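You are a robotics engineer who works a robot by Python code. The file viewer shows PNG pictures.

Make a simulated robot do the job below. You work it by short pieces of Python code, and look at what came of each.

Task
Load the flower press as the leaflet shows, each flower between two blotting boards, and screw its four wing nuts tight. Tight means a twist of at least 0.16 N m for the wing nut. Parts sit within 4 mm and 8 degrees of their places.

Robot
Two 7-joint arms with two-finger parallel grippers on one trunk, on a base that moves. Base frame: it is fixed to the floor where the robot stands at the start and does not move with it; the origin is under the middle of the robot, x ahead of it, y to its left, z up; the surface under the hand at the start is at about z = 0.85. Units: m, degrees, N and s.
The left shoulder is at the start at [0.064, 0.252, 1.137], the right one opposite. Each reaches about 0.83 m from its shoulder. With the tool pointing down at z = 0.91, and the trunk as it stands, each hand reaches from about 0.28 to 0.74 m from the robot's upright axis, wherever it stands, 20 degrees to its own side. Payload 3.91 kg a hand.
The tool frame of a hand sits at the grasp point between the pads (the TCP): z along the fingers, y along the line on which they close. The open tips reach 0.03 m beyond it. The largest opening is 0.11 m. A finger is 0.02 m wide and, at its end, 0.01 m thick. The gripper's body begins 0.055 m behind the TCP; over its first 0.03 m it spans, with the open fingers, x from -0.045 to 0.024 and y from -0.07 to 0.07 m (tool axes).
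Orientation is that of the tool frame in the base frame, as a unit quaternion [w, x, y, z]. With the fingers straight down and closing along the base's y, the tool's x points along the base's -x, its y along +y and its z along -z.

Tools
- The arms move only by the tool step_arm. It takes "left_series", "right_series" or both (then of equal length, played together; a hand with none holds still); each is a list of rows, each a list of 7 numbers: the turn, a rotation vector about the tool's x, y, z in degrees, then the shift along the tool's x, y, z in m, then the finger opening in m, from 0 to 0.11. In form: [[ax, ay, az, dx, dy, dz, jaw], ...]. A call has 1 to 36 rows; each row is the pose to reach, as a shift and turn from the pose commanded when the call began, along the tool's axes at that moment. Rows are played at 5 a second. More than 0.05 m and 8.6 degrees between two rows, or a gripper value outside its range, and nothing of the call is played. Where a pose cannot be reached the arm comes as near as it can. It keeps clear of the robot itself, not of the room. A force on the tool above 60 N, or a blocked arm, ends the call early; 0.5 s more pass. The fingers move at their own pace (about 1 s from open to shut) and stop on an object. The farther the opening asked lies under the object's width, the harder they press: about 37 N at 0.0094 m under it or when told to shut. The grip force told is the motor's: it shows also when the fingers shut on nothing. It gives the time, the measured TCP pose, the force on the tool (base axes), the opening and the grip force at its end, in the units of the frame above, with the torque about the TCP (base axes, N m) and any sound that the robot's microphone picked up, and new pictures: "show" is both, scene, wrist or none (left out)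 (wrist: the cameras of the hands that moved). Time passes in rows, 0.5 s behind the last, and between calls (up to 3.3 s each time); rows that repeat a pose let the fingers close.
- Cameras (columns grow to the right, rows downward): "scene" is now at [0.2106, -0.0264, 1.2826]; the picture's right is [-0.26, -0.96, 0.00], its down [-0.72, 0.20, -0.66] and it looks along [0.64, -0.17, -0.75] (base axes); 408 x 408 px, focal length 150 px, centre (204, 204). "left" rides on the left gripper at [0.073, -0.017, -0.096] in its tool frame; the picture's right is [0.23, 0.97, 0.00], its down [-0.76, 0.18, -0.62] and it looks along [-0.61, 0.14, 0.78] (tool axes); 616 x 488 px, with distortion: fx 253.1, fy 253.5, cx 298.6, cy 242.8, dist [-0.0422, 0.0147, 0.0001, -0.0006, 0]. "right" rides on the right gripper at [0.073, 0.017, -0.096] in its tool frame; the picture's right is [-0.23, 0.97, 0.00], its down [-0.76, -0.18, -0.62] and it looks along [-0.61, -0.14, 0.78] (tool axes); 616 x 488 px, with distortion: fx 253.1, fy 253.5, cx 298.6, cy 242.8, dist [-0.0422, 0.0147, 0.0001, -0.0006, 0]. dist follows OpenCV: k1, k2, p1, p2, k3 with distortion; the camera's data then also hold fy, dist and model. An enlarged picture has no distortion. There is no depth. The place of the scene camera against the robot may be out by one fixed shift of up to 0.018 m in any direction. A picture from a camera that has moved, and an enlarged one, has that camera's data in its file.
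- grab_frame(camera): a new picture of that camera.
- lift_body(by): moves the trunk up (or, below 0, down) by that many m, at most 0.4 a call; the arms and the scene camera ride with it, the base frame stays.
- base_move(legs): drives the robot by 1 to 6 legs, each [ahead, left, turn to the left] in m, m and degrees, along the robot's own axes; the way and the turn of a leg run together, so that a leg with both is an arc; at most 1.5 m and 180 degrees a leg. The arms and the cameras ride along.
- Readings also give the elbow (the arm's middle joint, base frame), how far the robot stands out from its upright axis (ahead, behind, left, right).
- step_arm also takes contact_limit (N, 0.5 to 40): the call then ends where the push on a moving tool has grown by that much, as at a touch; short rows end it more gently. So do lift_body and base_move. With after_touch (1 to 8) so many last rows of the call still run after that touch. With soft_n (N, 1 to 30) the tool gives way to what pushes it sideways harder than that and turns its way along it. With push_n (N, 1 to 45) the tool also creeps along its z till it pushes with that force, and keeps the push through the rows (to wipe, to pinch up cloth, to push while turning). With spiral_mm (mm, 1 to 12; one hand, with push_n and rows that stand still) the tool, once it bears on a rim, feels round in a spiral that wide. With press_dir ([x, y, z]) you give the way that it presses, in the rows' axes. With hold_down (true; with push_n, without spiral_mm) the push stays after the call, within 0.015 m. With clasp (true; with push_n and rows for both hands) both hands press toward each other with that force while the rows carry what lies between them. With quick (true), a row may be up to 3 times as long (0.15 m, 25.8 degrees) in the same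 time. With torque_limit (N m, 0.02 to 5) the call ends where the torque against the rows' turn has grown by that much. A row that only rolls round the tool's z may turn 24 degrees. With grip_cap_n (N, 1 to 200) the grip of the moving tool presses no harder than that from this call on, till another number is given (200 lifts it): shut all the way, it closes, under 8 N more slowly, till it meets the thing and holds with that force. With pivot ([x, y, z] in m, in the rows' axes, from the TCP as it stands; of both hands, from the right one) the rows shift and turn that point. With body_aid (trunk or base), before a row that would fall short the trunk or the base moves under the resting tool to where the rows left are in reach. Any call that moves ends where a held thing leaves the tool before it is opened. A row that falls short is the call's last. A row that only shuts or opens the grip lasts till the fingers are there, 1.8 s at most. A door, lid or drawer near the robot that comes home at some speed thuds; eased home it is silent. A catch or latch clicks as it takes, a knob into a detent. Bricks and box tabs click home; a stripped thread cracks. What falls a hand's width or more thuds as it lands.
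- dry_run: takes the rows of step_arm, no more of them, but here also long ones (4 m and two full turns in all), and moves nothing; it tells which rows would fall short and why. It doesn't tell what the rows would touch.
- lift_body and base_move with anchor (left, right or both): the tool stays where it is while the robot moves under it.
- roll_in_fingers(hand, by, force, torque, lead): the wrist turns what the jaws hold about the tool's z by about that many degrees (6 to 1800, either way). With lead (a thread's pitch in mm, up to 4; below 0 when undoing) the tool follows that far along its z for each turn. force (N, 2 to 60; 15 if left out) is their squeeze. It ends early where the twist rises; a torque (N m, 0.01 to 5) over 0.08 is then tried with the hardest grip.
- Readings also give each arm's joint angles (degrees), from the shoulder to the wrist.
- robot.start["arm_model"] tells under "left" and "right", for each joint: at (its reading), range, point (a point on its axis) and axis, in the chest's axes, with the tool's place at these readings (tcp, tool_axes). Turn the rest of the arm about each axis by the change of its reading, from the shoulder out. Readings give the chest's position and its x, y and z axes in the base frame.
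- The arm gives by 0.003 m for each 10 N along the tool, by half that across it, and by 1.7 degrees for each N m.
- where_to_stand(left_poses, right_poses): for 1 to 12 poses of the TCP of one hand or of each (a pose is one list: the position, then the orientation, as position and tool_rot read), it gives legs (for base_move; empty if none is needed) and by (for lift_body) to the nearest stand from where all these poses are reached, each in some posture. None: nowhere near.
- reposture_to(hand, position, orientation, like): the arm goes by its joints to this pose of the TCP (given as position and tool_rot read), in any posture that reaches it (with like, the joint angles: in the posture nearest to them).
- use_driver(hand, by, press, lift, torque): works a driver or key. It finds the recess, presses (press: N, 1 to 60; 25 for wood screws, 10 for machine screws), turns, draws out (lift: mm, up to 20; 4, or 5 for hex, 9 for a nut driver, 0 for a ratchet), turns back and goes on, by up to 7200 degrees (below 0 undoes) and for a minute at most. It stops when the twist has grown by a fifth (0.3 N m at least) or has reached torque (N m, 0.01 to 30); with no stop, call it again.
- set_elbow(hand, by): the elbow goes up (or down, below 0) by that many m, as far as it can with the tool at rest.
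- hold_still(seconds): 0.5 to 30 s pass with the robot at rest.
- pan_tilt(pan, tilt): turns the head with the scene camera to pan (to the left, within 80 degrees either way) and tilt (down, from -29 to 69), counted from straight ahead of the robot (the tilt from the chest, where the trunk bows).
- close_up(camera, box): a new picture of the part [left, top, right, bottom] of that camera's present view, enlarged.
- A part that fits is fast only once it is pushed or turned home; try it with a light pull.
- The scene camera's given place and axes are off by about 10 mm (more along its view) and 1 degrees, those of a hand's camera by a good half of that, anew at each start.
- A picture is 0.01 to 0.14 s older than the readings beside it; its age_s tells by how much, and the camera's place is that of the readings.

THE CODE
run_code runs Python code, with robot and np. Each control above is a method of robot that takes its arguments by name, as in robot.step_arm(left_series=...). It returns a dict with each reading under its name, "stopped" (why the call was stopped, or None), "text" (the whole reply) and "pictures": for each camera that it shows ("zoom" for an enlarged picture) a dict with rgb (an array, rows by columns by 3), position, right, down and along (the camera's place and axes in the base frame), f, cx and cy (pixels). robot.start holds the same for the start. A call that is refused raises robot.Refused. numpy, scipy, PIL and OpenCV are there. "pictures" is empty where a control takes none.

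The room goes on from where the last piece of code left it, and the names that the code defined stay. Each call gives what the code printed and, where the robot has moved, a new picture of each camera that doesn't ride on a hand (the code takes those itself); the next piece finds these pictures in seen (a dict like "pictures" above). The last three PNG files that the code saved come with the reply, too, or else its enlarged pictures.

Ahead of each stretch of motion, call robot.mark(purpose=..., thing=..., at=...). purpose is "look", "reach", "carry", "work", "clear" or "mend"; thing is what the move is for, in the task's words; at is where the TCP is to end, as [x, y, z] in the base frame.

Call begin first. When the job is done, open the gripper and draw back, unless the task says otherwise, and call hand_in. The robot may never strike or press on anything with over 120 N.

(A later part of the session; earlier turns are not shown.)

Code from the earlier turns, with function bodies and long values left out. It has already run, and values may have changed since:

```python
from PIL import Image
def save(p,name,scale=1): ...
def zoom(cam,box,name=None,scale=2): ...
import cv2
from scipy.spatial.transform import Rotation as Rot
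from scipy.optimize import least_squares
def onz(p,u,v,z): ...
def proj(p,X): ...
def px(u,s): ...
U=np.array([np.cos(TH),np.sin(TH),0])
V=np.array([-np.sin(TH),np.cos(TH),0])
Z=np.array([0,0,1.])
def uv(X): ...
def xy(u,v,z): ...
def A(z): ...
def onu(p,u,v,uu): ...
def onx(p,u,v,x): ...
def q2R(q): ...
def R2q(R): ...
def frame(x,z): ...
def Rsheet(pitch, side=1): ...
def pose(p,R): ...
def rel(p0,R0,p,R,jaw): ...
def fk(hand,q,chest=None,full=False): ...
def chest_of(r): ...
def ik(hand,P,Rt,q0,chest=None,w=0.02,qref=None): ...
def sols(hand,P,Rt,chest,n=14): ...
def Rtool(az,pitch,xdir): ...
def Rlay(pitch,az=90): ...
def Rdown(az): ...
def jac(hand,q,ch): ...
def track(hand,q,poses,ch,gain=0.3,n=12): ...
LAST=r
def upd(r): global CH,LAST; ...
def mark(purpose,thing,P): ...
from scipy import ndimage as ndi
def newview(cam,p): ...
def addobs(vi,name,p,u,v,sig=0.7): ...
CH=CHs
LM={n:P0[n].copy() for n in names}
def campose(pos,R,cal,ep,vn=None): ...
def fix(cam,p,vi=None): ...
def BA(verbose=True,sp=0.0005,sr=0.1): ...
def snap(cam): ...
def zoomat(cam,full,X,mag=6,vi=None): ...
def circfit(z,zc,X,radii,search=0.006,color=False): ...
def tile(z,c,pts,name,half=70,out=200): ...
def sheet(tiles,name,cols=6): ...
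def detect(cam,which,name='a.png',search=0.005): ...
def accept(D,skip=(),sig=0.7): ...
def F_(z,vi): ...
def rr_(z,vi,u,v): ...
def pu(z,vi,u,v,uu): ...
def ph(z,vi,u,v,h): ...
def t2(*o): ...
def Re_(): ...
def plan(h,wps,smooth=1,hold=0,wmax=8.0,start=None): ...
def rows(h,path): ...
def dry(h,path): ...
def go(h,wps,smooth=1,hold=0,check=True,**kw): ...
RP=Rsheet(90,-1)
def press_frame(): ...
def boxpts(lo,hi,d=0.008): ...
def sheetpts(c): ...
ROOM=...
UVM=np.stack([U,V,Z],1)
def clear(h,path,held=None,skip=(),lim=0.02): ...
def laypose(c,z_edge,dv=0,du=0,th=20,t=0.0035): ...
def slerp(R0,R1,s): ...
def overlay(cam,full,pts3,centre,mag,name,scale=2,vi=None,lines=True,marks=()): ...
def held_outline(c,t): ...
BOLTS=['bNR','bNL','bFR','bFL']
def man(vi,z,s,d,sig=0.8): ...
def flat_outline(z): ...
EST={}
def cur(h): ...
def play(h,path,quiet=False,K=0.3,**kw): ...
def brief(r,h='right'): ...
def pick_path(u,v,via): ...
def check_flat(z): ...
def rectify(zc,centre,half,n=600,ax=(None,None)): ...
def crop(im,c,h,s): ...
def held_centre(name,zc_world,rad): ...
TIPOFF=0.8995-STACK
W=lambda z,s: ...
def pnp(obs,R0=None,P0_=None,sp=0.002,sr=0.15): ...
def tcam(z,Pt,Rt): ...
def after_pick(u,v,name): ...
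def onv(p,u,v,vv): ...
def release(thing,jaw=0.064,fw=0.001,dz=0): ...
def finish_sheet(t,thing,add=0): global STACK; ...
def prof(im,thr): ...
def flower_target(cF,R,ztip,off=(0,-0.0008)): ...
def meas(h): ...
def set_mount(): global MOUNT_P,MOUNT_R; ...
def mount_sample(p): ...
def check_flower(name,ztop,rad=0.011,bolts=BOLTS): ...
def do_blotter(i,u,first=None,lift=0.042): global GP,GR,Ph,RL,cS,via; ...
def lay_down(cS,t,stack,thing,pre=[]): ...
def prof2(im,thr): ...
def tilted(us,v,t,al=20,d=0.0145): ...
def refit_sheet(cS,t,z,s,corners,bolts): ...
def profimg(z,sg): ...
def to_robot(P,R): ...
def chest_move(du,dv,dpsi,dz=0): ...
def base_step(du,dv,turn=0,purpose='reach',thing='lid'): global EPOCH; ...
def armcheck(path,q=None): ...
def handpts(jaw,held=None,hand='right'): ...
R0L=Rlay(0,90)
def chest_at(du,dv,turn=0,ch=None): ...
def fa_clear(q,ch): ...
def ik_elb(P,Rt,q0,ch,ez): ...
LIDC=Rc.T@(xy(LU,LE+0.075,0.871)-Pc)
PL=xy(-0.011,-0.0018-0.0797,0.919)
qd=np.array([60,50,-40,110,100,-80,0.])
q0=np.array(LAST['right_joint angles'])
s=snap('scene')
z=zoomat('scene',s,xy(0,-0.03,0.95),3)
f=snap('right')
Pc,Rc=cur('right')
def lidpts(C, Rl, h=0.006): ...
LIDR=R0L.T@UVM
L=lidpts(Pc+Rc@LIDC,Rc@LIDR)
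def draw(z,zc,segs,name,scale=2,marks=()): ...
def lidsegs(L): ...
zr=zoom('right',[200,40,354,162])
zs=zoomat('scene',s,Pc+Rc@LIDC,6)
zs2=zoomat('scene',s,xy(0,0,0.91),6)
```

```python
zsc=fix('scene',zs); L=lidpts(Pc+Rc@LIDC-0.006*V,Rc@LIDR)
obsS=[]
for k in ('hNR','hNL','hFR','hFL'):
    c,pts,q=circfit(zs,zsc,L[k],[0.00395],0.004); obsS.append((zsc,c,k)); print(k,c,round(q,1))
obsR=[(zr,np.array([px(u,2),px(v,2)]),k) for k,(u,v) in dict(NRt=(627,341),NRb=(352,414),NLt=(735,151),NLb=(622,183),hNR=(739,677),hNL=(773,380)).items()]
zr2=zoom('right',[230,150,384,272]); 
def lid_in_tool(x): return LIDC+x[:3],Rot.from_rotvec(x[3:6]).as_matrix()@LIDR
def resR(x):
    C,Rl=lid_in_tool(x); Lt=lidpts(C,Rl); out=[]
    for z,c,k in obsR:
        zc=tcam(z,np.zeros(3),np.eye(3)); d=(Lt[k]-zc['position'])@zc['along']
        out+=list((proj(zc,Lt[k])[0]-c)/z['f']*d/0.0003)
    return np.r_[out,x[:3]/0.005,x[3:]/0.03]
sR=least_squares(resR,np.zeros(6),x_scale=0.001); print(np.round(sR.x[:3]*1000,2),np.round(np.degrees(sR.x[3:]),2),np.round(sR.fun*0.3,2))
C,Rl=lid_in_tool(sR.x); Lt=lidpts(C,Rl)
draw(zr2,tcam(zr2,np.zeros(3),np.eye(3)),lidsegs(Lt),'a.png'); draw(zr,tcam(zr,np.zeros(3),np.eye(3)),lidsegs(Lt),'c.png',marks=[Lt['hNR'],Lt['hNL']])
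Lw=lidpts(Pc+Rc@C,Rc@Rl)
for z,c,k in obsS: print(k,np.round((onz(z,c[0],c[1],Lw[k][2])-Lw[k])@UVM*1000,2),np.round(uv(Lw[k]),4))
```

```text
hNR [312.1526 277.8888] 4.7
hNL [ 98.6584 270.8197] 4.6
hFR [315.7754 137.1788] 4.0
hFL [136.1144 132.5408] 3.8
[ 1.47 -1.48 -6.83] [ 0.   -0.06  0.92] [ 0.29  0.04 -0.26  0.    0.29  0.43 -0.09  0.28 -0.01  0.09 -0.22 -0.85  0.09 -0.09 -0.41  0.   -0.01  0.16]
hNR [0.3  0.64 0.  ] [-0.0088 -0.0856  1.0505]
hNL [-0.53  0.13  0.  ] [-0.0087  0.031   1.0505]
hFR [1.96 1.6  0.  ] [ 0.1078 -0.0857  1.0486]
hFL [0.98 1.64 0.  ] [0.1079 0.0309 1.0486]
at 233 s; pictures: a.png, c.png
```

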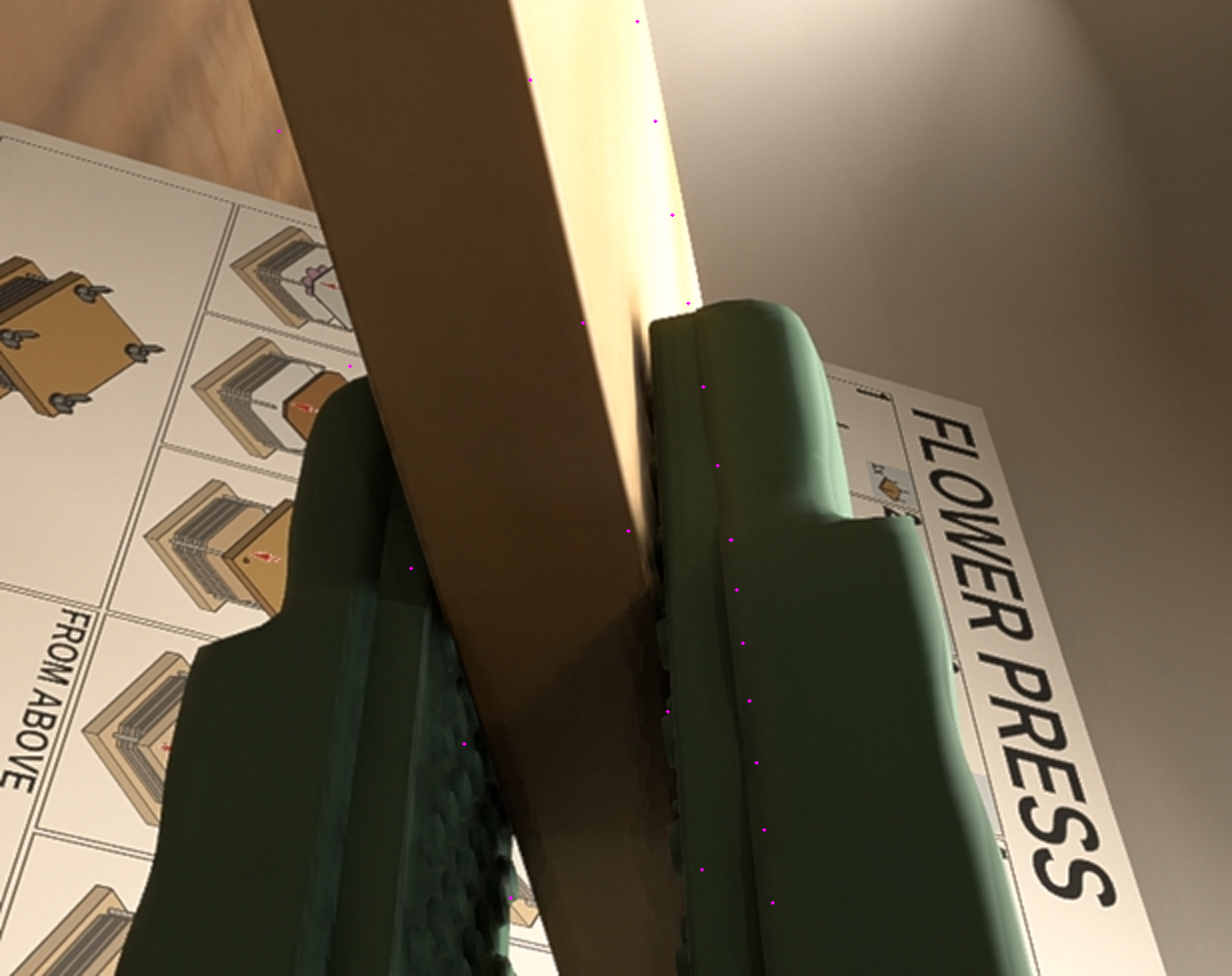

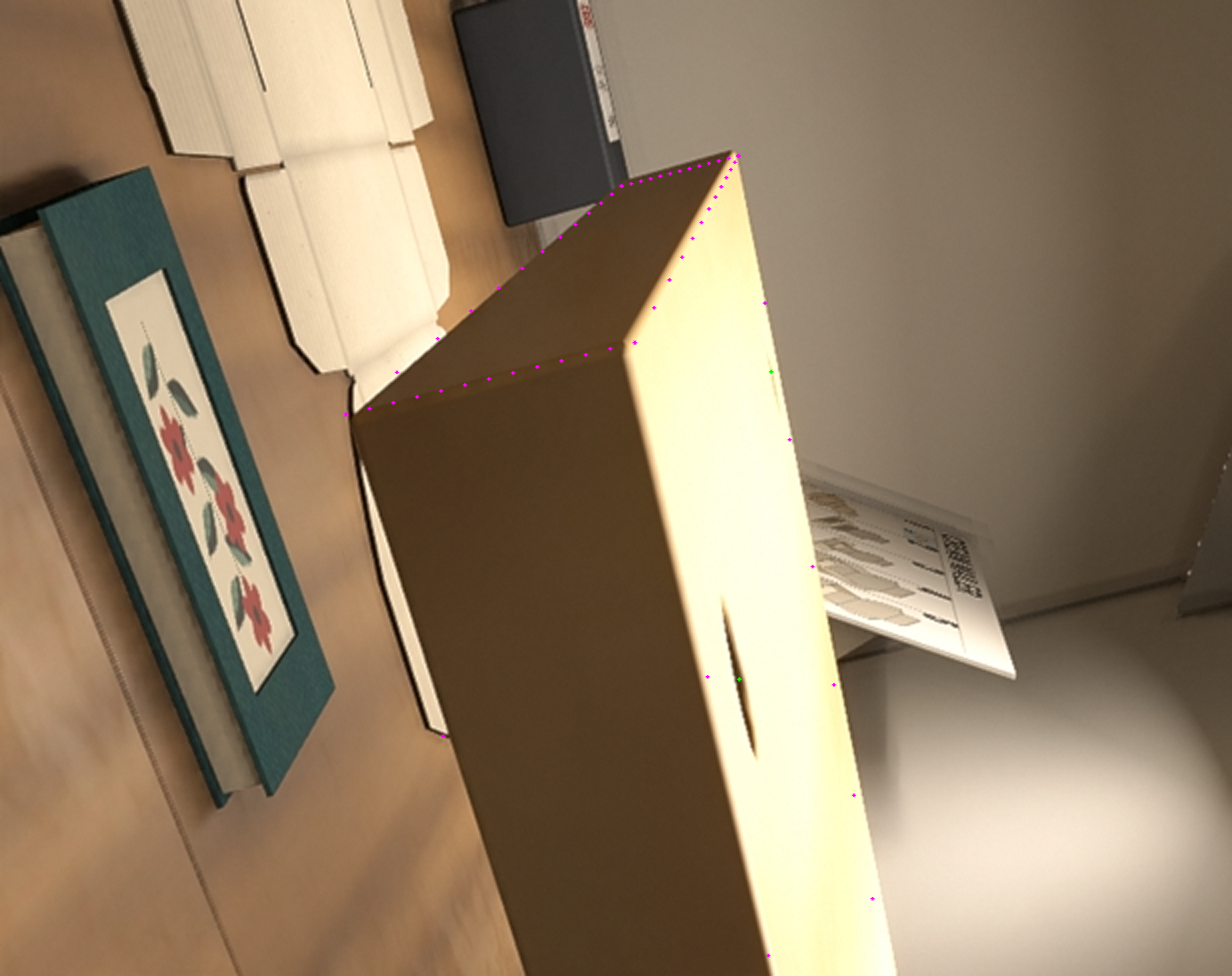

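```python
def lidpts(C,Rl,h=None,w=None,hp=None):
    h=LH if h is None else h; w=LW if w is None else w; hp=LHP if hp is None else hp
    return {k:C+Rl@np.array(p) for k,p in dict(NRt=[-w,-w,h],NRb=[-w,-w,-h],NLt=[-w,w,h],NLb=[-w,w,-h],FRt=[w,-w,h],FRb=[w,-w,-h],FLt=[w,w,h],FLb=[w,w,-h],
        hNR=[-hp,-hp,h],hNL=[-hp,hp,h],hFR=[hp,-hp,h],hFL=[hp,hp,h]).items()}
LH,LW,LHP=0.006,0.075,0.0584
def edgepts(z,zc,A,B,ts,search=0.002,minq=12):
    im=np.asarray(z['rgb'],float); g=[ndi.gaussian_filter(im[...,k],1.0) for k in range(3)]; H,W=im.shape[:2]; out=[]
    for t in ts:
        X=A+(B-A)*t; p=proj(zc,X)[0]; d=proj(zc,X+(B-A)*0.01)[0]-p; d/=np.linalg.norm(d); n=np.array([d[1],-d[0]])
        sc=zc['f']/((X-zc['position'])@zc['along']); ss=np.arange(-search*sc,search*sc,0.25)
        if not(8<p[0]<W-8 and 8<p[1]<H-8): continue
        q=p[None,None]+ss[:,None,None]*n+np.arange(-4,5)[None,:,None]*d
        pr=np.stack([ndi.map_coordinates(a,[q[...,1],q[...,0]],order=1,mode='nearest').mean(1) for a in g],1)
        gr=np.linalg.norm(np.gradient(pr,0.25,axis=0),axis=1); i=gr.argmax()
        if gr[i]>minq*0.5 and 1<i<len(ss)-2: out.append(p+ss[i]*n)
    return out
def linedist(zc,c,A,B):
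    d=zc['along']+zc['right']*(c[0]-zc['cx'])/zc['f']+zc['down']*(c[1]-zc['cy'])/zc['f']; n=np.cross(d,B-A); n/=np.linalg.norm(n); return (A-zc['position'])@n
I3=np.eye(3); O3=np.zeros(3)
x=sR.x.copy(); x[5]=0; x[1]=-0.0005; C,Rl=lid_in_tool(x); Lt=lidpts(C,Rl)
ER=[]
for z,lst in ((zr,[('NRt','FRt',0.02,0.17),('NRb','FRb',0.02,0.15),('NLt','FLt',0.03,0.5),('NRb','NLb',0.1,0.9),('NRt','NLt',0.1,0.9),('NLt','NLb',0.2,0.8)]),(zr2,[('NRt','FRt',0.22,0.45),('NRb','FRb',0.22,0.38),('NLt','FLt',0.58,0.78)])):
    for a_,b_,t0,t1 in lst:
        for c in edgepts(z,tcam(z,O3,I3),Lt[a_],Lt[b_],np.linspace(t0,t1,6),0.0018): ER.append((z,c,a_,b_))
Lw=lidpts(Pc+Rc@C+0.001*V+0.001*U,Rc@Rl); ES=[]
for a_,b_,t0,t1 in [('NLt','FLt',0.05,0.95),('FLt','FRt',0.05,0.95),('NRt','FRt',0.05,0.25),('NRt','FRt',0.7,0.95),('NRt','NLt',0.05,0.95)]:
    for c in edgepts(zs,zsc,Lw[a_],Lw[b_],np.linspace(t0,t1,6),0.003): ES.append((zsc,c,a_,b_))
print(len(ER),len(ES))
def res(x):
    C,Rl=lid_in_tool(x); Lt=lidpts(C,Rl,*x[6:9]); out=[]
    for z,c,a_,b_ in ER: out.append(linedist(tcam(z,O3,I3),c,Lt[a_],Lt[b_])/0.0003)
    for z,c,k in obsR[:2]+obsR[4:5]:
        zc=tcam(z,O3,I3); out+=list((proj(zc,Lt[k])[0]-c)/z['f']*((Lt[k]-zc['position'])@zc['along'])/0.0003)
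    Rt=Rot.from_rotvec(x[12:15]).as_matrix()@Rc; Pt=Pc+x[9:12]; Lw=lidpts(Pt+Rt@C,Rt@Rl,*x[6:9])
    for zc,c,a_,b_ in ES: out.append(linedist(zc,c,Lw[a_],Lw[b_])/0.0003)
    for zc,c,k in obsS: out+=list((proj(zc,Lw[k])[0]-c)/zc['f']*((Lw[k]-zc['position'])@zc['along'])/0.00015)
    return np.r_[out,x[:3]/0.01,x[3:6]/0.03,(x[8]-0.0584)/0.0001,x[9:12]/0.0012,x[12:15]/0.003]
s1=least_squares(res,np.r_[x,0.006,0.075,0.0584,np.zeros(6)],x_scale=0.001,loss='soft_l1'); x=s1.x
print(np.round(x[:3]*1000,2),np.round(np.degrees(x[3:6]),2),np.round(x[6:9]*1000,2),np.round(x[9:12]@UVM*1000,2),np.round(np.degrees(x[12:15])@UVM,2)); print(np.round(s1.fun,1))
```

```text
52 30
[ 1.42 -0.34 -5.8 ] [-0.11  0.16 -0.07] [ 5.81 75.24 58.29] [ 1.39 -0.03 -1.25] [-0.17  0.04  0.16]
[-0.2 -0.2  4.6 -0.2 -0.2 -0.7 -2.1 -2.1  0.1  0.1  0.1 -0.   0.   0.   0.1  0.   0.  -0.1 -0.1 -0.  -0.1 -0.2 -0.   0.   0.1  0.1  0.1  0.1  0.1  0.1  0.1
  0.1  0.1  0.1  0.1 -0.2 -0.2 -0.1  0.8 -0.4 -3.5  0.2  0.2  0.  -0.   0.1  1.1 -0.   0.1  0.1  0.2  0.  -0.6  0.3 -0.7  0.6 -0.4  0.4 -0.4 -0.7  0.  -0.2
 -0.4 -0.1  0.   0.1  0.2  0.3  0.4  0.5  0.4  0.3  0.3  0.2  0.2 -0.8  0.1  0.  -0.  -0.6 -0.7 -0.7 -0.3 -0.3  0.5  0.4 -0.1 -0.6 -0.1  0.1 -0.1  0.3  1.1
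 -0.4  1.  -0.7  0.1 -0.  -0.6 -0.1  0.1 -0.  -1.1  1.1 -0.2 -1.  -1.   0.4  0.9]
at 233 s; pictures: none, as the robot has not moved
```

```python
LIDC,LIDR=lid_in_tool(x); LH,LW,LHP=x[6:9]; print(LIDC)
Ptrue=Pc+x[9:12]
HELD=boxpts(LIDC-[0.075,0.006,0.075],LIDC+[0.075,0.006,0.075],0.006)
PC,PU,PV=press_frame()
def lid_pose(zc,pitch,du=0,dv=0,yaw=0):
    Rl=Rot.from_rotvec(Z*np.radians(yaw)).as_matrix()@Rot.from_rotvec(-PU*np.radians(pitch)).as_matrix()@np.stack([PU,PV,Z],1)
    Rt=Rl@LIDR.T; C=np.r_[PC[:2],zc]+du*PU+dv*PV
    return C-Rt@LIDC,Rt
Ph,Rh=lid_pose(0.936,2); print(uv(Ph),np.round(UVM.T@Rh,3))
mark('carry','lid',Pc)
r=upd(robot.set_elbow(hand='right',by=0.115)); brief(r); print(r['text'][:300])
```

```text
[-0.01   -0.0003  0.0739]
[-0.0101 -0.0756  0.9391] [[-1.     0.001  0.001]
 [ 0.001  0.037  0.999]
 [ 0.001  0.999 -0.037]]
t 235.0 stop None right uvz [ 0.0394 -0.0994  1.0437] F [0.0, 0.2, -1.6] M [-0.08, 0.05, 0.02] gap 0.0118 37.2 q [45, 59, -52, 104, 162, -32, -13] elb [-0.14 -0.53  1.09]
time: 235.0
left_position: [0.3751, 0.2161, 1.2283]
left_tool_rot: [0.001, -0.09, 0.996, 0.0]
left_contact_force: [1.5, -0.4, -0.3]
left_moment: [-0.02, 0.02, -0.03]
left_finger_gap: 0.1098
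left_finger_force: 0.0
left_joint angles: [105.3, 25.4, -62.8, 111.8, -74.6, 115.1, -89.2]
left_elbow: [0.3003
at 235 s; pictures: scene
```

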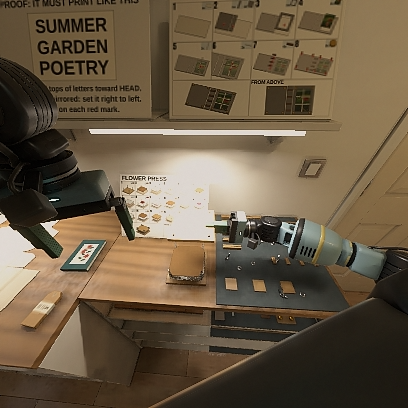

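```python
Pm,Rm=meas('right'); EST['right']=((Pm+Ptrue)/2,Rot.from_rotvec(0.5*Rot.from_matrix(Rm@Rc.T).as_rotvec()).as_matrix()@Rc)
path=plan('right',[(Ph+[0,0,0.025],Rh,0,0.13),(Ph,Rh,0,0.06)],smooth=1)
clear('right',path,HELD); armcheck(path); print(dry('right',path))
mark('carry','lid',Ph)
r=play('right',path)
s=snap('scene'); f=snap('right'); save(f,'a.png',1.5)
Pc,Rc=cur('right'); Lw=lidpts(Pc+Rc@LIDC,Rc@LIDR)
zs=zoomat('scene',s,xy(0,0,0.93),6); zsc=fix('scene',zs); draw(zs,zsc,lidsegs(Lw),'b.png',marks=[Lw[k] for k in Lw if k[0]=='h'])
z=zoomat('scene',s,xy(-0.05,-0.3,0.9),3); save(z,'c.png',2)
```

```text
clearance mm: {'held-bFL': (4.3, 7), 'held-bNL': (4.5, 7), 'held-bFR': (8.5, 7), 'held-bNR': (8.6, 7), 'body-n1': (8.7, 7)} rows 8
forearm clearance (0.03, 'n4', 7, 0.25) end q [ 33.  51. -53. 100. 160. -30. -25.] err 0.0 elbow [-0.169  -0.5144  1.0405]
every row is in reach
t 237.0 stop None right uvz [-0.0106 -0.0743  0.9399] F [0.0, -0.4, -1.2] M [-0.14, 0.04, -0.02] gap 0.0118 37.6 q [25, 45, -40, 100, 142, -35, -11] elb [-0.19 -0.51  1.01]
   err mm [-0.6  1.2  0.8] deg [-0.09 -0.02  0.15]
at 237 s; pictures: scene, a.png, b.png, c.png
```

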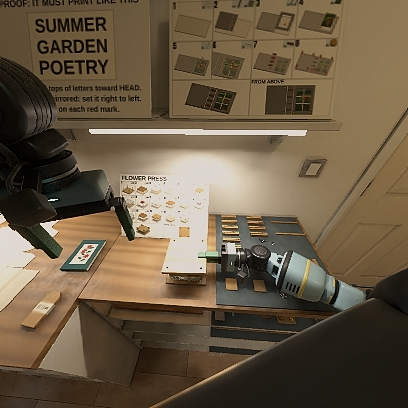

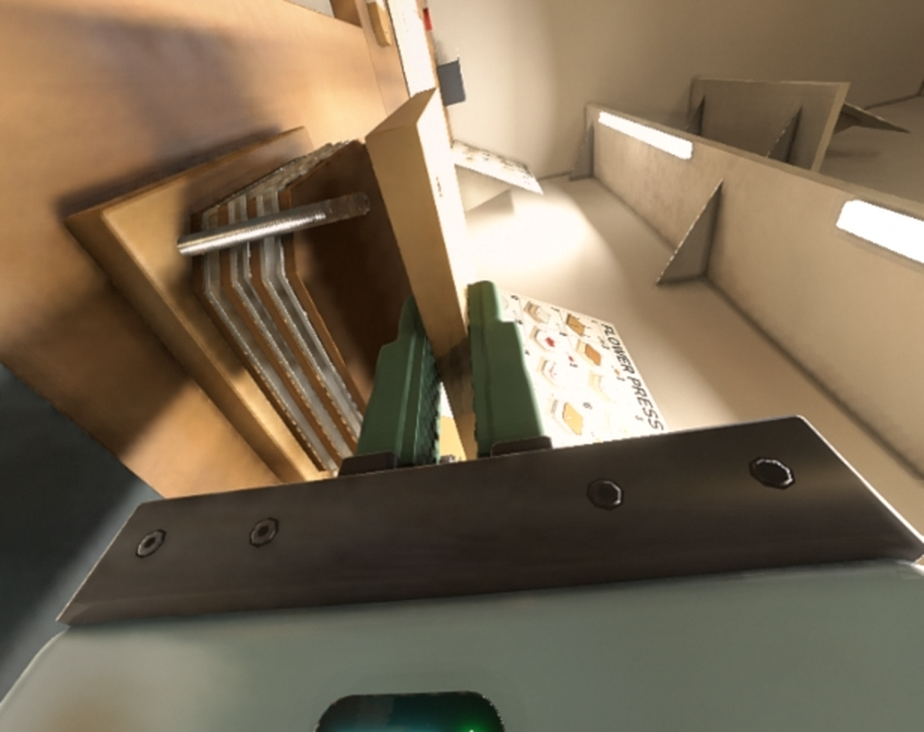

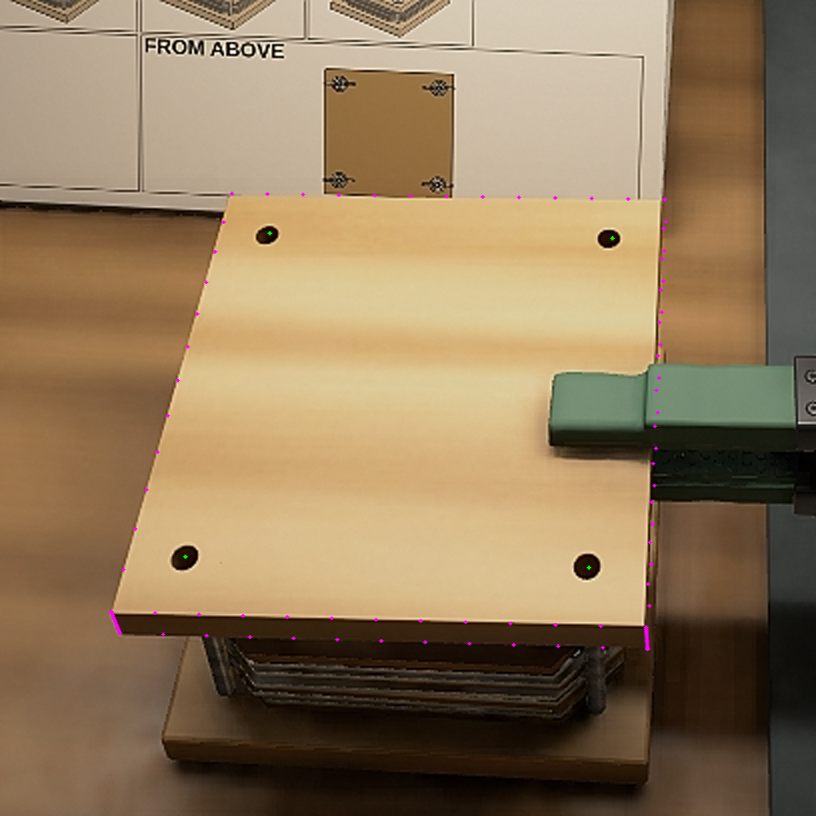

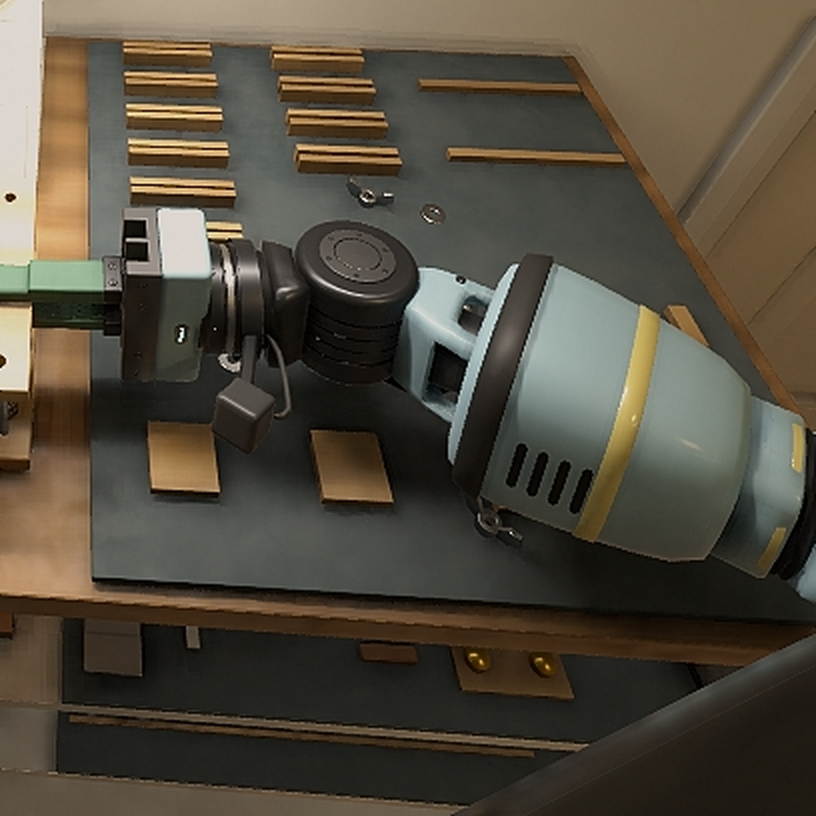

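```python
print({k:zs2[k] for k in ('f','cx','cy','position')}); print({k:zs[k] for k in ('f','cx','cy','position')})
sc=zs2['f']/150; l=round(204-(zs2['cx']+0.5)/sc+0.5); t=round(204-(zs2['cy']+0.5)/sc+0.5); print(l,t)
zn=zoom('scene',[l,t,l+68,t+68]); print(zn['cx'],zn['cy'])
ga=cv2.cvtColor(np.asarray(zs2['rgb']).astype(np.uint8),cv2.COLOR_RGB2GRAY).astype(np.float32); gb=cv2.cvtColor(np.asarray(zn['rgb']).astype(np.uint8),cv2.COLOR_RGB2GRAY).astype(np.float32)
for nm,(r0,r1,c0,c1) in dict(leaf=(10,90,0,80),baseL=(330,385,60,130),baseR=(340,395,280,340)).items():
    wm=np.eye(2,3,dtype=np.float32)
    try:
        cc,wm=cv2.findTransformECC(ga[r0:r1,c0:c1],gb[r0:r1,c0:c1],wm,cv2.MOTION_TRANSLATION); print(nm,round(cc,3),wm[:,2])
    except Exception as e: print(nm,'fail')
cam0=fix('scene',zs2); camn=dict(cam0); camn.update(cx=zn['cx'],cy=zn['cy'],f=zn['f'],rgb=zn['rgb'])
Bs={}
for k in BOLTS:
    c,pts,q=circfit(zs2,cam0,LM[k],[0.0019],0.002); Bs[k]=onz(cam0,c[0],c[1],0.9233); print(k,np.round((Bs[k]-LM[k])@UVM*1000,2),round(q,1))
for k in ('NR','NL','FR','FL'):
    c,pts,q=circfit(zn,camn,Lw['h'+k],[0.00395],0.003); X=onz(camn,c[0],c[1],Lw['h'+k][2]); print(k,'hole-model',np.round((X-Lw['h'+k])@UVM*1000,2),'hole-bolt',np.round((X-Bs['b'+k])@UVM*1000,2))
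zb=zoom('right',[110,90,264,212]); zc=tcam(zb,Pc,Rc)
b=LM['bNR']; side=np.cross(b-zc['position'],Z); side/=np.linalg.norm(side)
draw(zb,zc,[(b+side*0.003,b+side*0.003-0.0613*Z),(b-side*0.003,b-side*0.003-0.0613*Z)],'a.png',marks=[b,b-0.0613*Z])
```

```text
{'f': 899.0, 'cx': 306.0, 'cy': -120.0, 'position': array([0.1883, 0.0505, 1.42  ])}
{'f': 899.0, 'cx': 312.0, 'cy': -102.0, 'position': array([0.1889, 0.0516, 1.4198])}
153 224
306.0 -120.0
leaf 0.993 [0.9724 0.2261]
baseL 0.967 [1.0839 0.2905]
baseR 0.865 [-0.3415  0.8915]
bNR [ 0.08 -0.4  -0.12] 1.9
bNL [ 0.31 -0.7  -0.  ] 2.4
bFR [ 0.11 -0.47  0.05] 1.3
bFL [-0.21 -1.06  0.01] 1.9
NR hole-model [ 0.11 -0.39 -0.  ] hole-bolt [-0.07  0.74 20.77]
NL hole-model [-0.57 -0.9   0.  ] hole-bolt [-1.06  0.28 16.65]
FR hole-model [-0.26  0.19  0.  ] hole-bolt [-0.51  1.38 20.78]
FL hole-model [-1.09 -0.23  0.  ] hole-bolt [-1.39  1.22 16.66]
at 237 s; pictures: a.png
```

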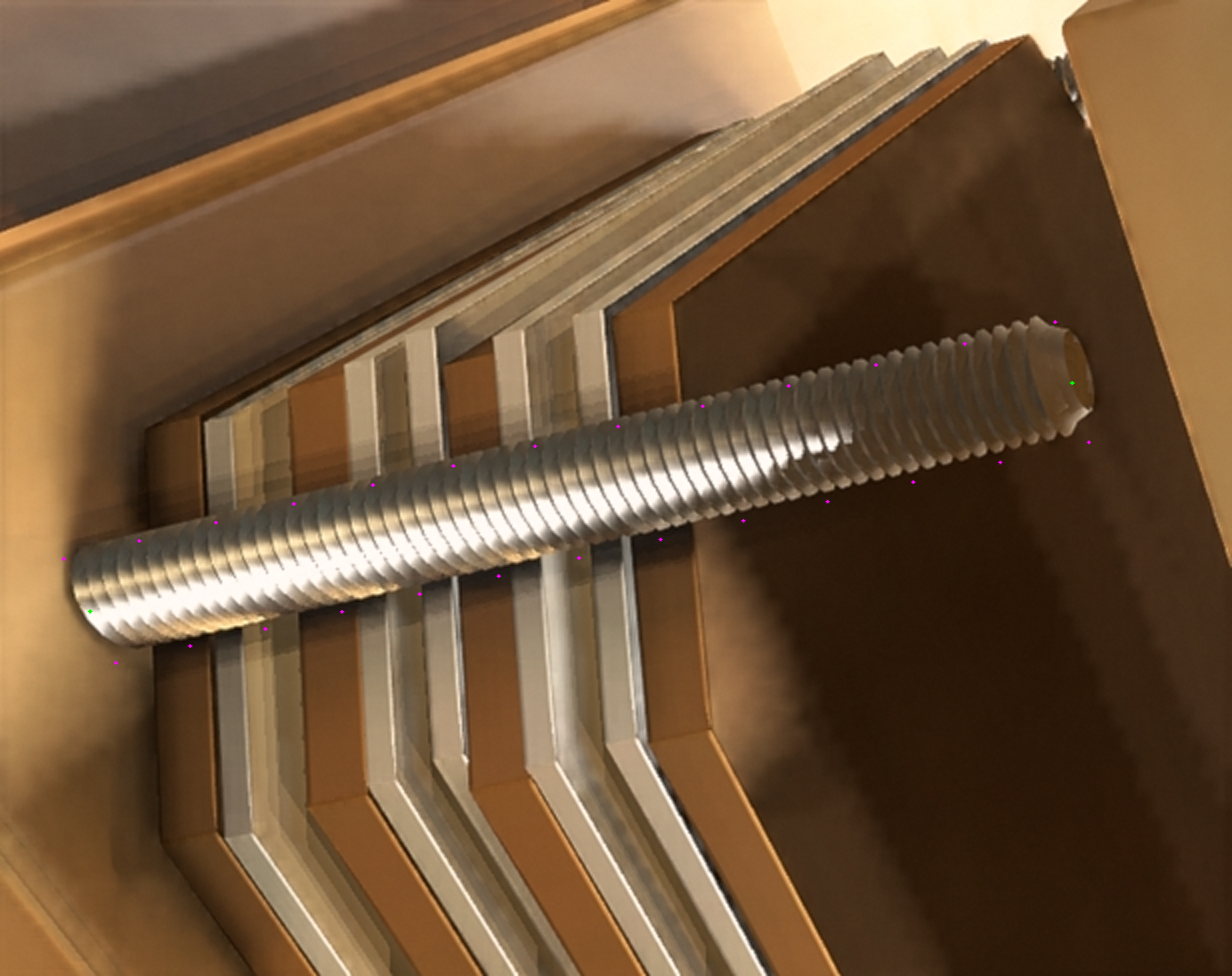

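```python
Cm=Pc+Rc@LIDC
Pt,Rt=lid_pose(Cm[2]-0.0004,2,0.0,0.0013,0.42)
print(np.round((Pt-Pc)@UVM*1000,2),np.round(np.degrees(Rot.from_matrix(Rt@Rc.T).as_rotvec())@UVM,2))
EST['right']=(Pt,Rt)
P1,R1=lid_pose(0.9335,2); P2,R2=lid_pose(0.9255,2); P3,R3=lid_pose(0.9185,2.7)
path=plan('right',[(P1,R1,0,0.015,1),(P2,R2,0,0.02),(P3,R3,0,0.02)],smooth=0)
clear('right',path,None); armcheck(path)
mark('carry','lid',P3)
r=play('right',path,contact_limit=5)
s=snap('scene'); f=snap('right'); save(f,'a.png',1.5)
Pc,Rc=cur('right'); Lw=lidpts(Pc+Rc@LIDC,Rc@LIDR)
zs=zoomat('scene',s,xy(0,0,0.92),6); save(zs,'b.png',2)
z=zoomat('scene',s,xy(-0.05,-0.3,0.9),3); save(z,'c.png',2)
```

```text
[ 0.71  0.85 -0.43] [0.03 0.01 0.38]
clearance mm: {'body-n1': (0.0, 2), 'fing-stack': (9.9, 4), 'body-mat': (10.7, 4), 'body-blockD': (16.2, 4), 'body-table': (16.7, 4), 'wrist-mat': (18.0, 4)} rows 5
forearm clearance (0.009, 'n4', 4, 0.25) end q [ 25.  44. -40.  97. 142. -36. -13.] err 0.0 elbow [-0.1987 -0.5     1.0055]
t 238.5 stop None right uvz [-0.0109 -0.0758  0.9242] F [0.4, -0.3, -1.3] M [-0.12, 0.02, -0.02] gap 0.0118 36.4 q [24, 44, -40, 98, 142, -35, -13] elb [-0.2 -0.5  1. ]
   err mm [-0.8 -0.3  1.7] deg [ 0.11  0.08 -0.34]
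at 239 s; pictures: scene, a.png, b.png, c.png
```

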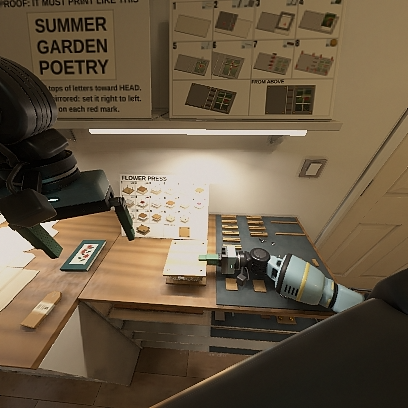

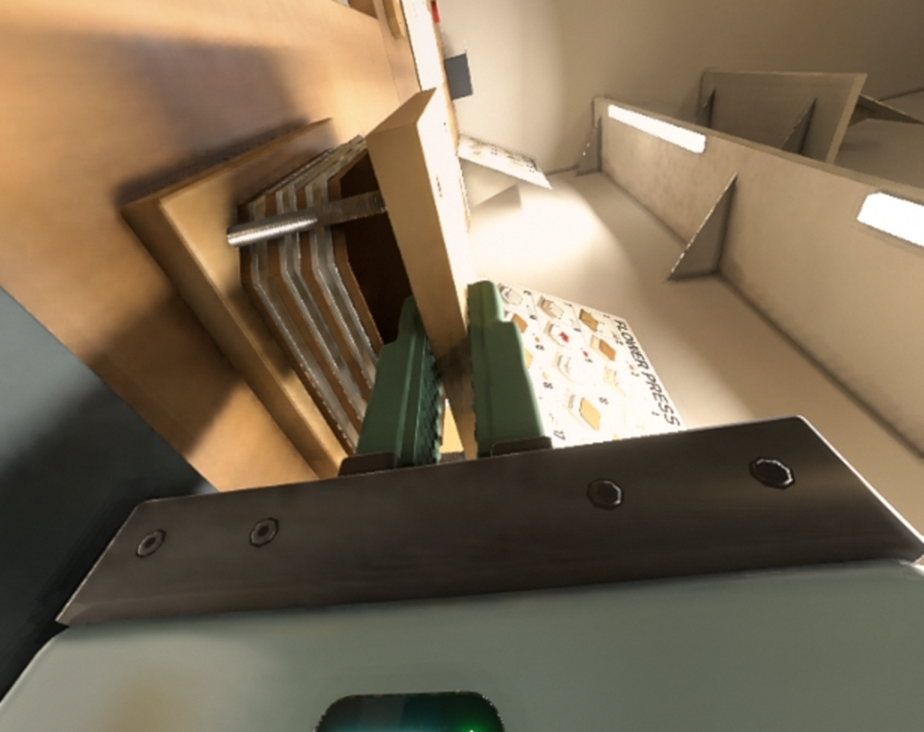

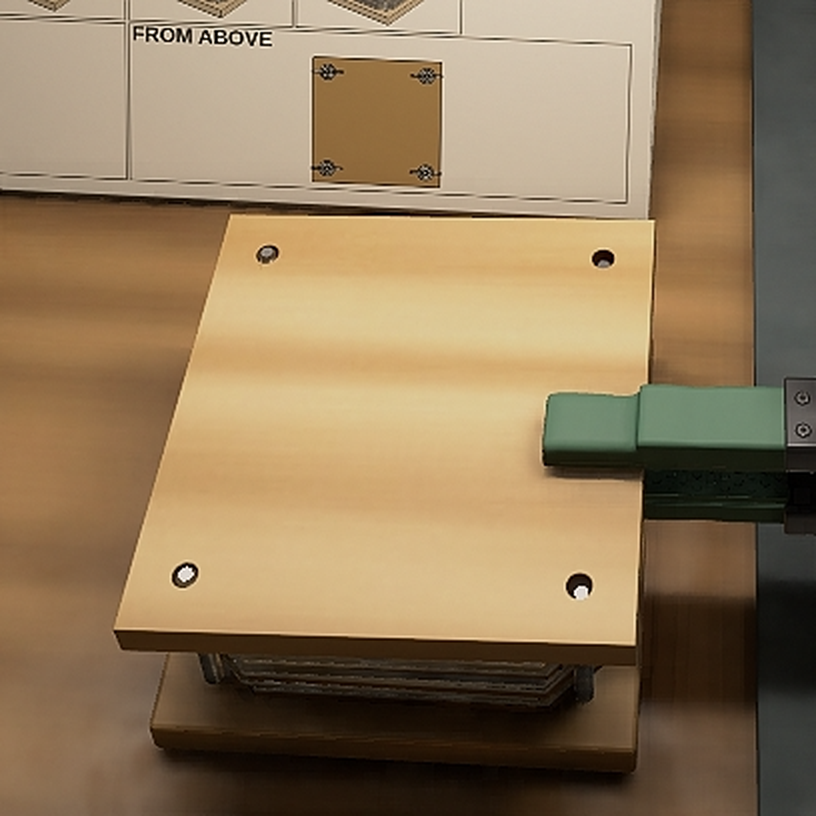

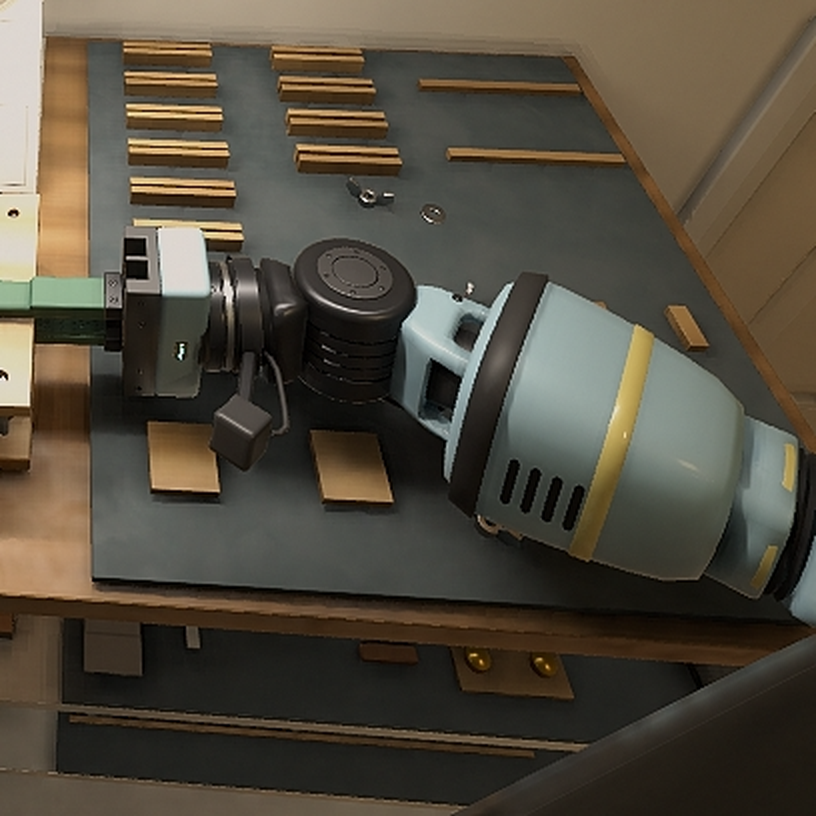

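```python
Pc,Rc=cur('right'); Pw=Pc-Rc[:,2]*0.040
mark('clear','lid',Pw)
path=[(Pc,Rc,0.016),(Pc,Rc,0.021),(Pc,Rc,0.026),(Pc,Rc,0.026)]+plan('right',[(Pw,Rc,0.026,0.04)],smooth=0)
path=path[:4]+[(p,R,0.026) for p,R,j in path[4:]]
r=play('right',path); print([l for l in r['text'].split('\n') if 'sound' in l or 'heard' in l])
s=snap('scene'); f=snap('right'); save(f,'a.png',1.5)
zs=zoomat('scene',s,xy(0,0,0.92),6); save(zs,'b.png',2)
z=zoomat('scene',s,xy(-0.0,-0.25,0.9),3); save(z,'c.png',2)
```

```text
t 241.3 stop None right uvz [-0.01   -0.1167  0.9266] F [0.0, 0.2, -0.3] M [0.01, 0.04, 0.0] gap 0.0262 0.0 q [18, 47, -33, 99, 142, -40, -13] elb [-0.22 -0.53  1.01]
   err mm [ 0.4 -1.1  1.7] deg [ 0.08 -0.02 -0.16]
[]
at 241 s; pictures: scene, a.png, b.png, c.png
```

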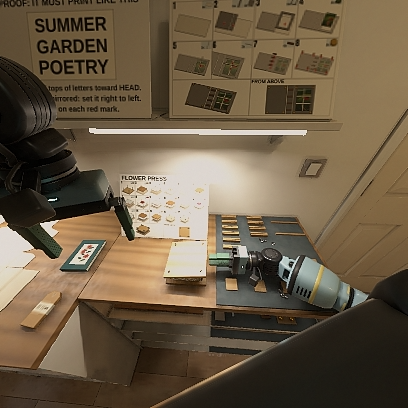

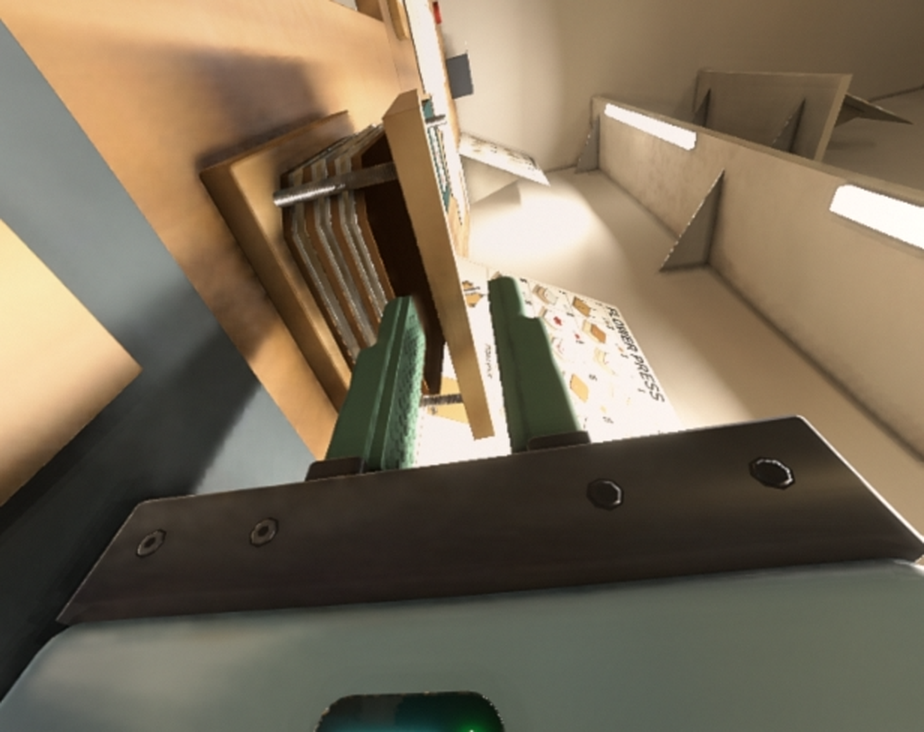

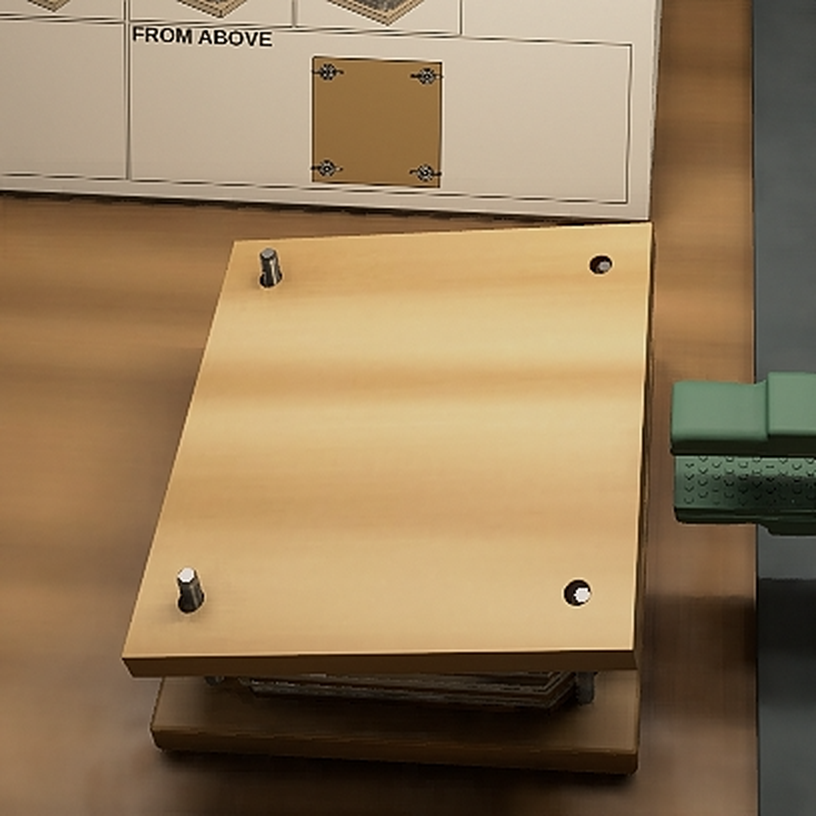

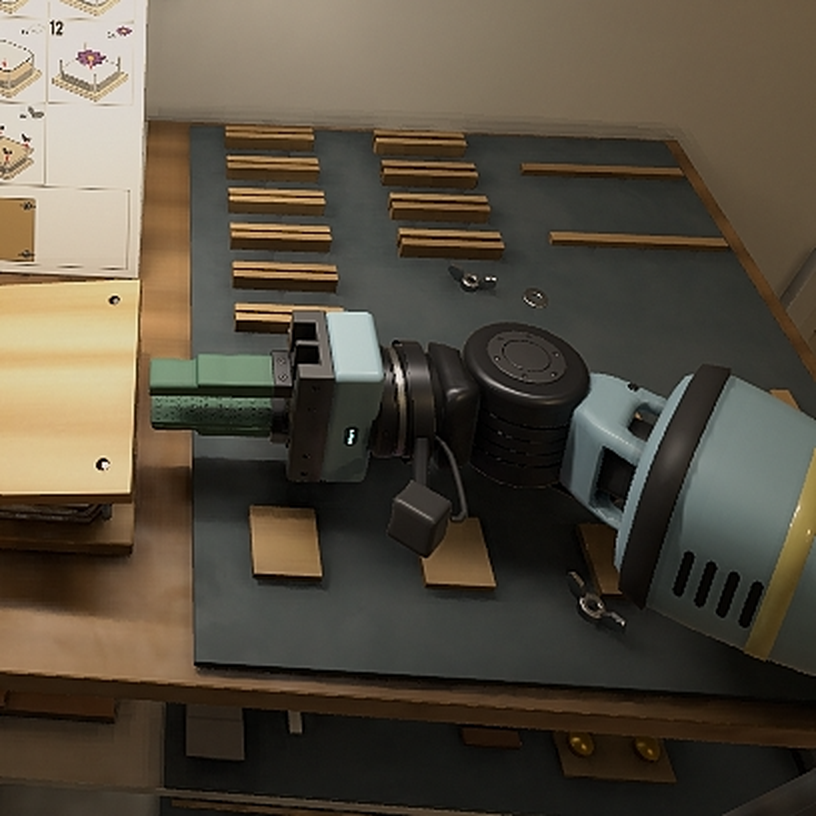

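```python
s=snap('scene'); f=snap('right'); Pc,Rc=cur('right')
zs=zoomat('scene',s,xy(0,0,0.92),6); zsc=fix('scene',zs)
zr=zoom('right',[170,40,410,310]); save(zr,'a.png',2)
Rl=Rot.from_rotvec(-PU*np.radians(7)).as_matrix()@np.stack([PU,PV,Z],1); C=np.r_[PC[:2],0.9105]
Lw=lidpts(C,Rl); draw(zr,tcam(zr,Pc,Rc),lidsegs(Lw),'a.png'); draw(zs,zsc,lidsegs(Lw),'b.png',marks=[LM[k] for k in BOLTS])
```

```text
at 241 s; pictures: a.png, b.png
```

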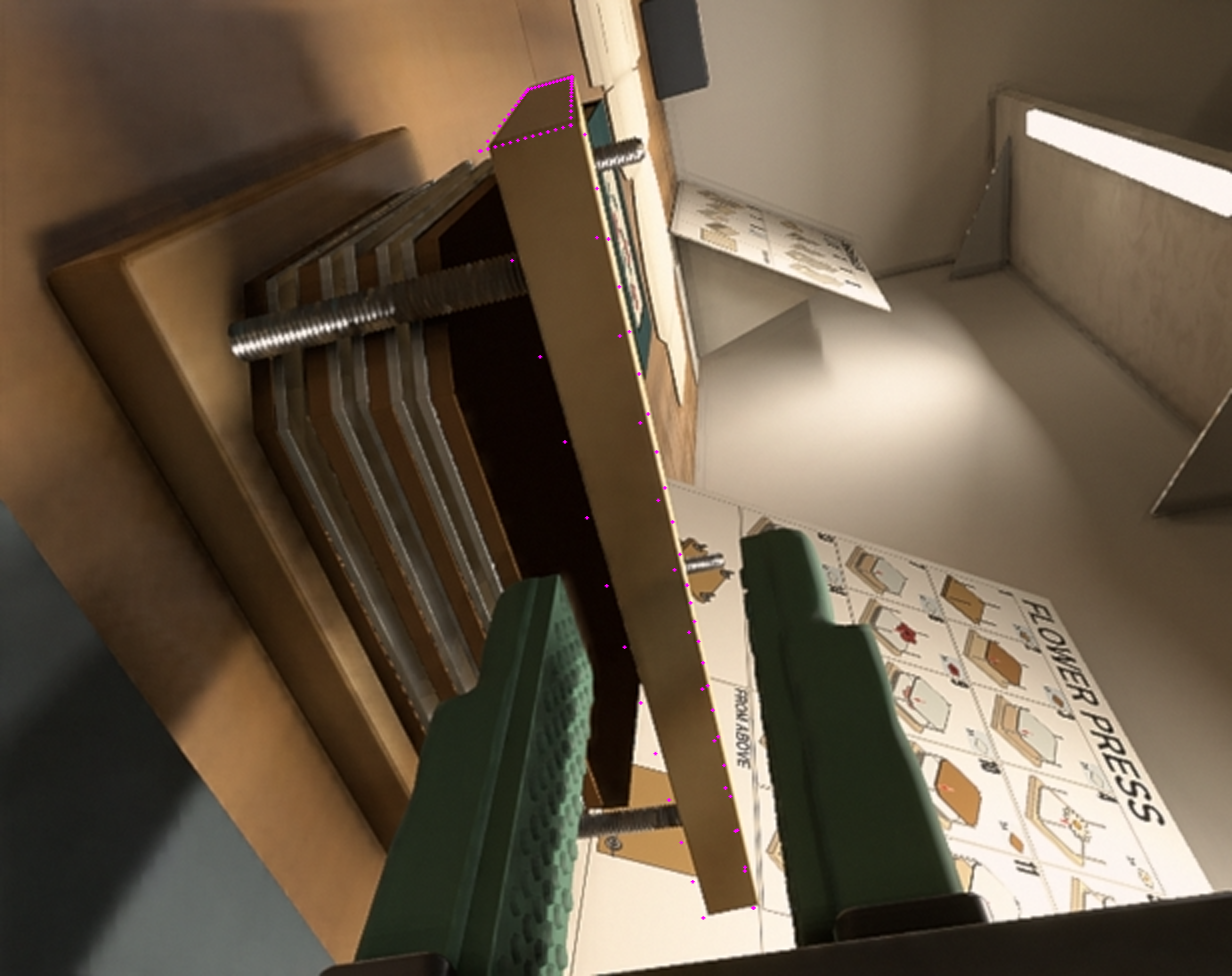

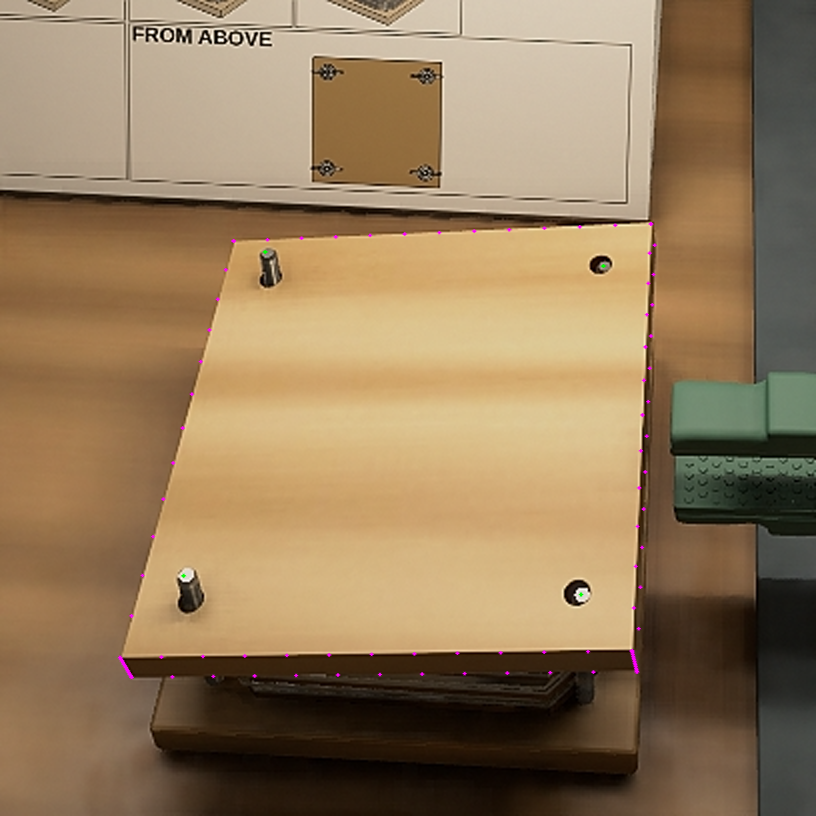

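```python
ROOM['plid']=([-0.076,-0.078,0.897],[0.076,0.074,0.927])
RD=Rdown(180); print(np.round(np.degrees(Rot.from_matrix(RD@Rlay(90,90).T).magnitude()),2))
Pp=xy(0,-0.054,0.9235+TIPOFF+0.006)
path=plan('right',[(xy(-0.01,-0.124,0.95),Rlay(13,90),0.02,0.12),(xy(-0.005,-0.095,0.98),Rlay(50,90),0.008,0.15),(xy(0,-0.058,0.976),Rlay(82,90),0.001,0.15),(Pp,RD,0.001,0.08)],smooth=1)
clear('right',path); armcheck(path); print(dry('right',path))
```

```text
0.0
clearance mm: {'body-n1': (0.0, 0), 'fing-plid': (3.4, 12), 'body-mat': (17.0, 0), 'body-blockD': (17.9, 0)} rows 13
forearm clearance (0.022, 'n4', 0, 0.25) end q [ 79.  31. -77. 101.  71. -95.  88.] err 0.0 elbow [-0.0396 -0.3616  1.1359]
every row is in reach
at 241 s; pictures: scene
```

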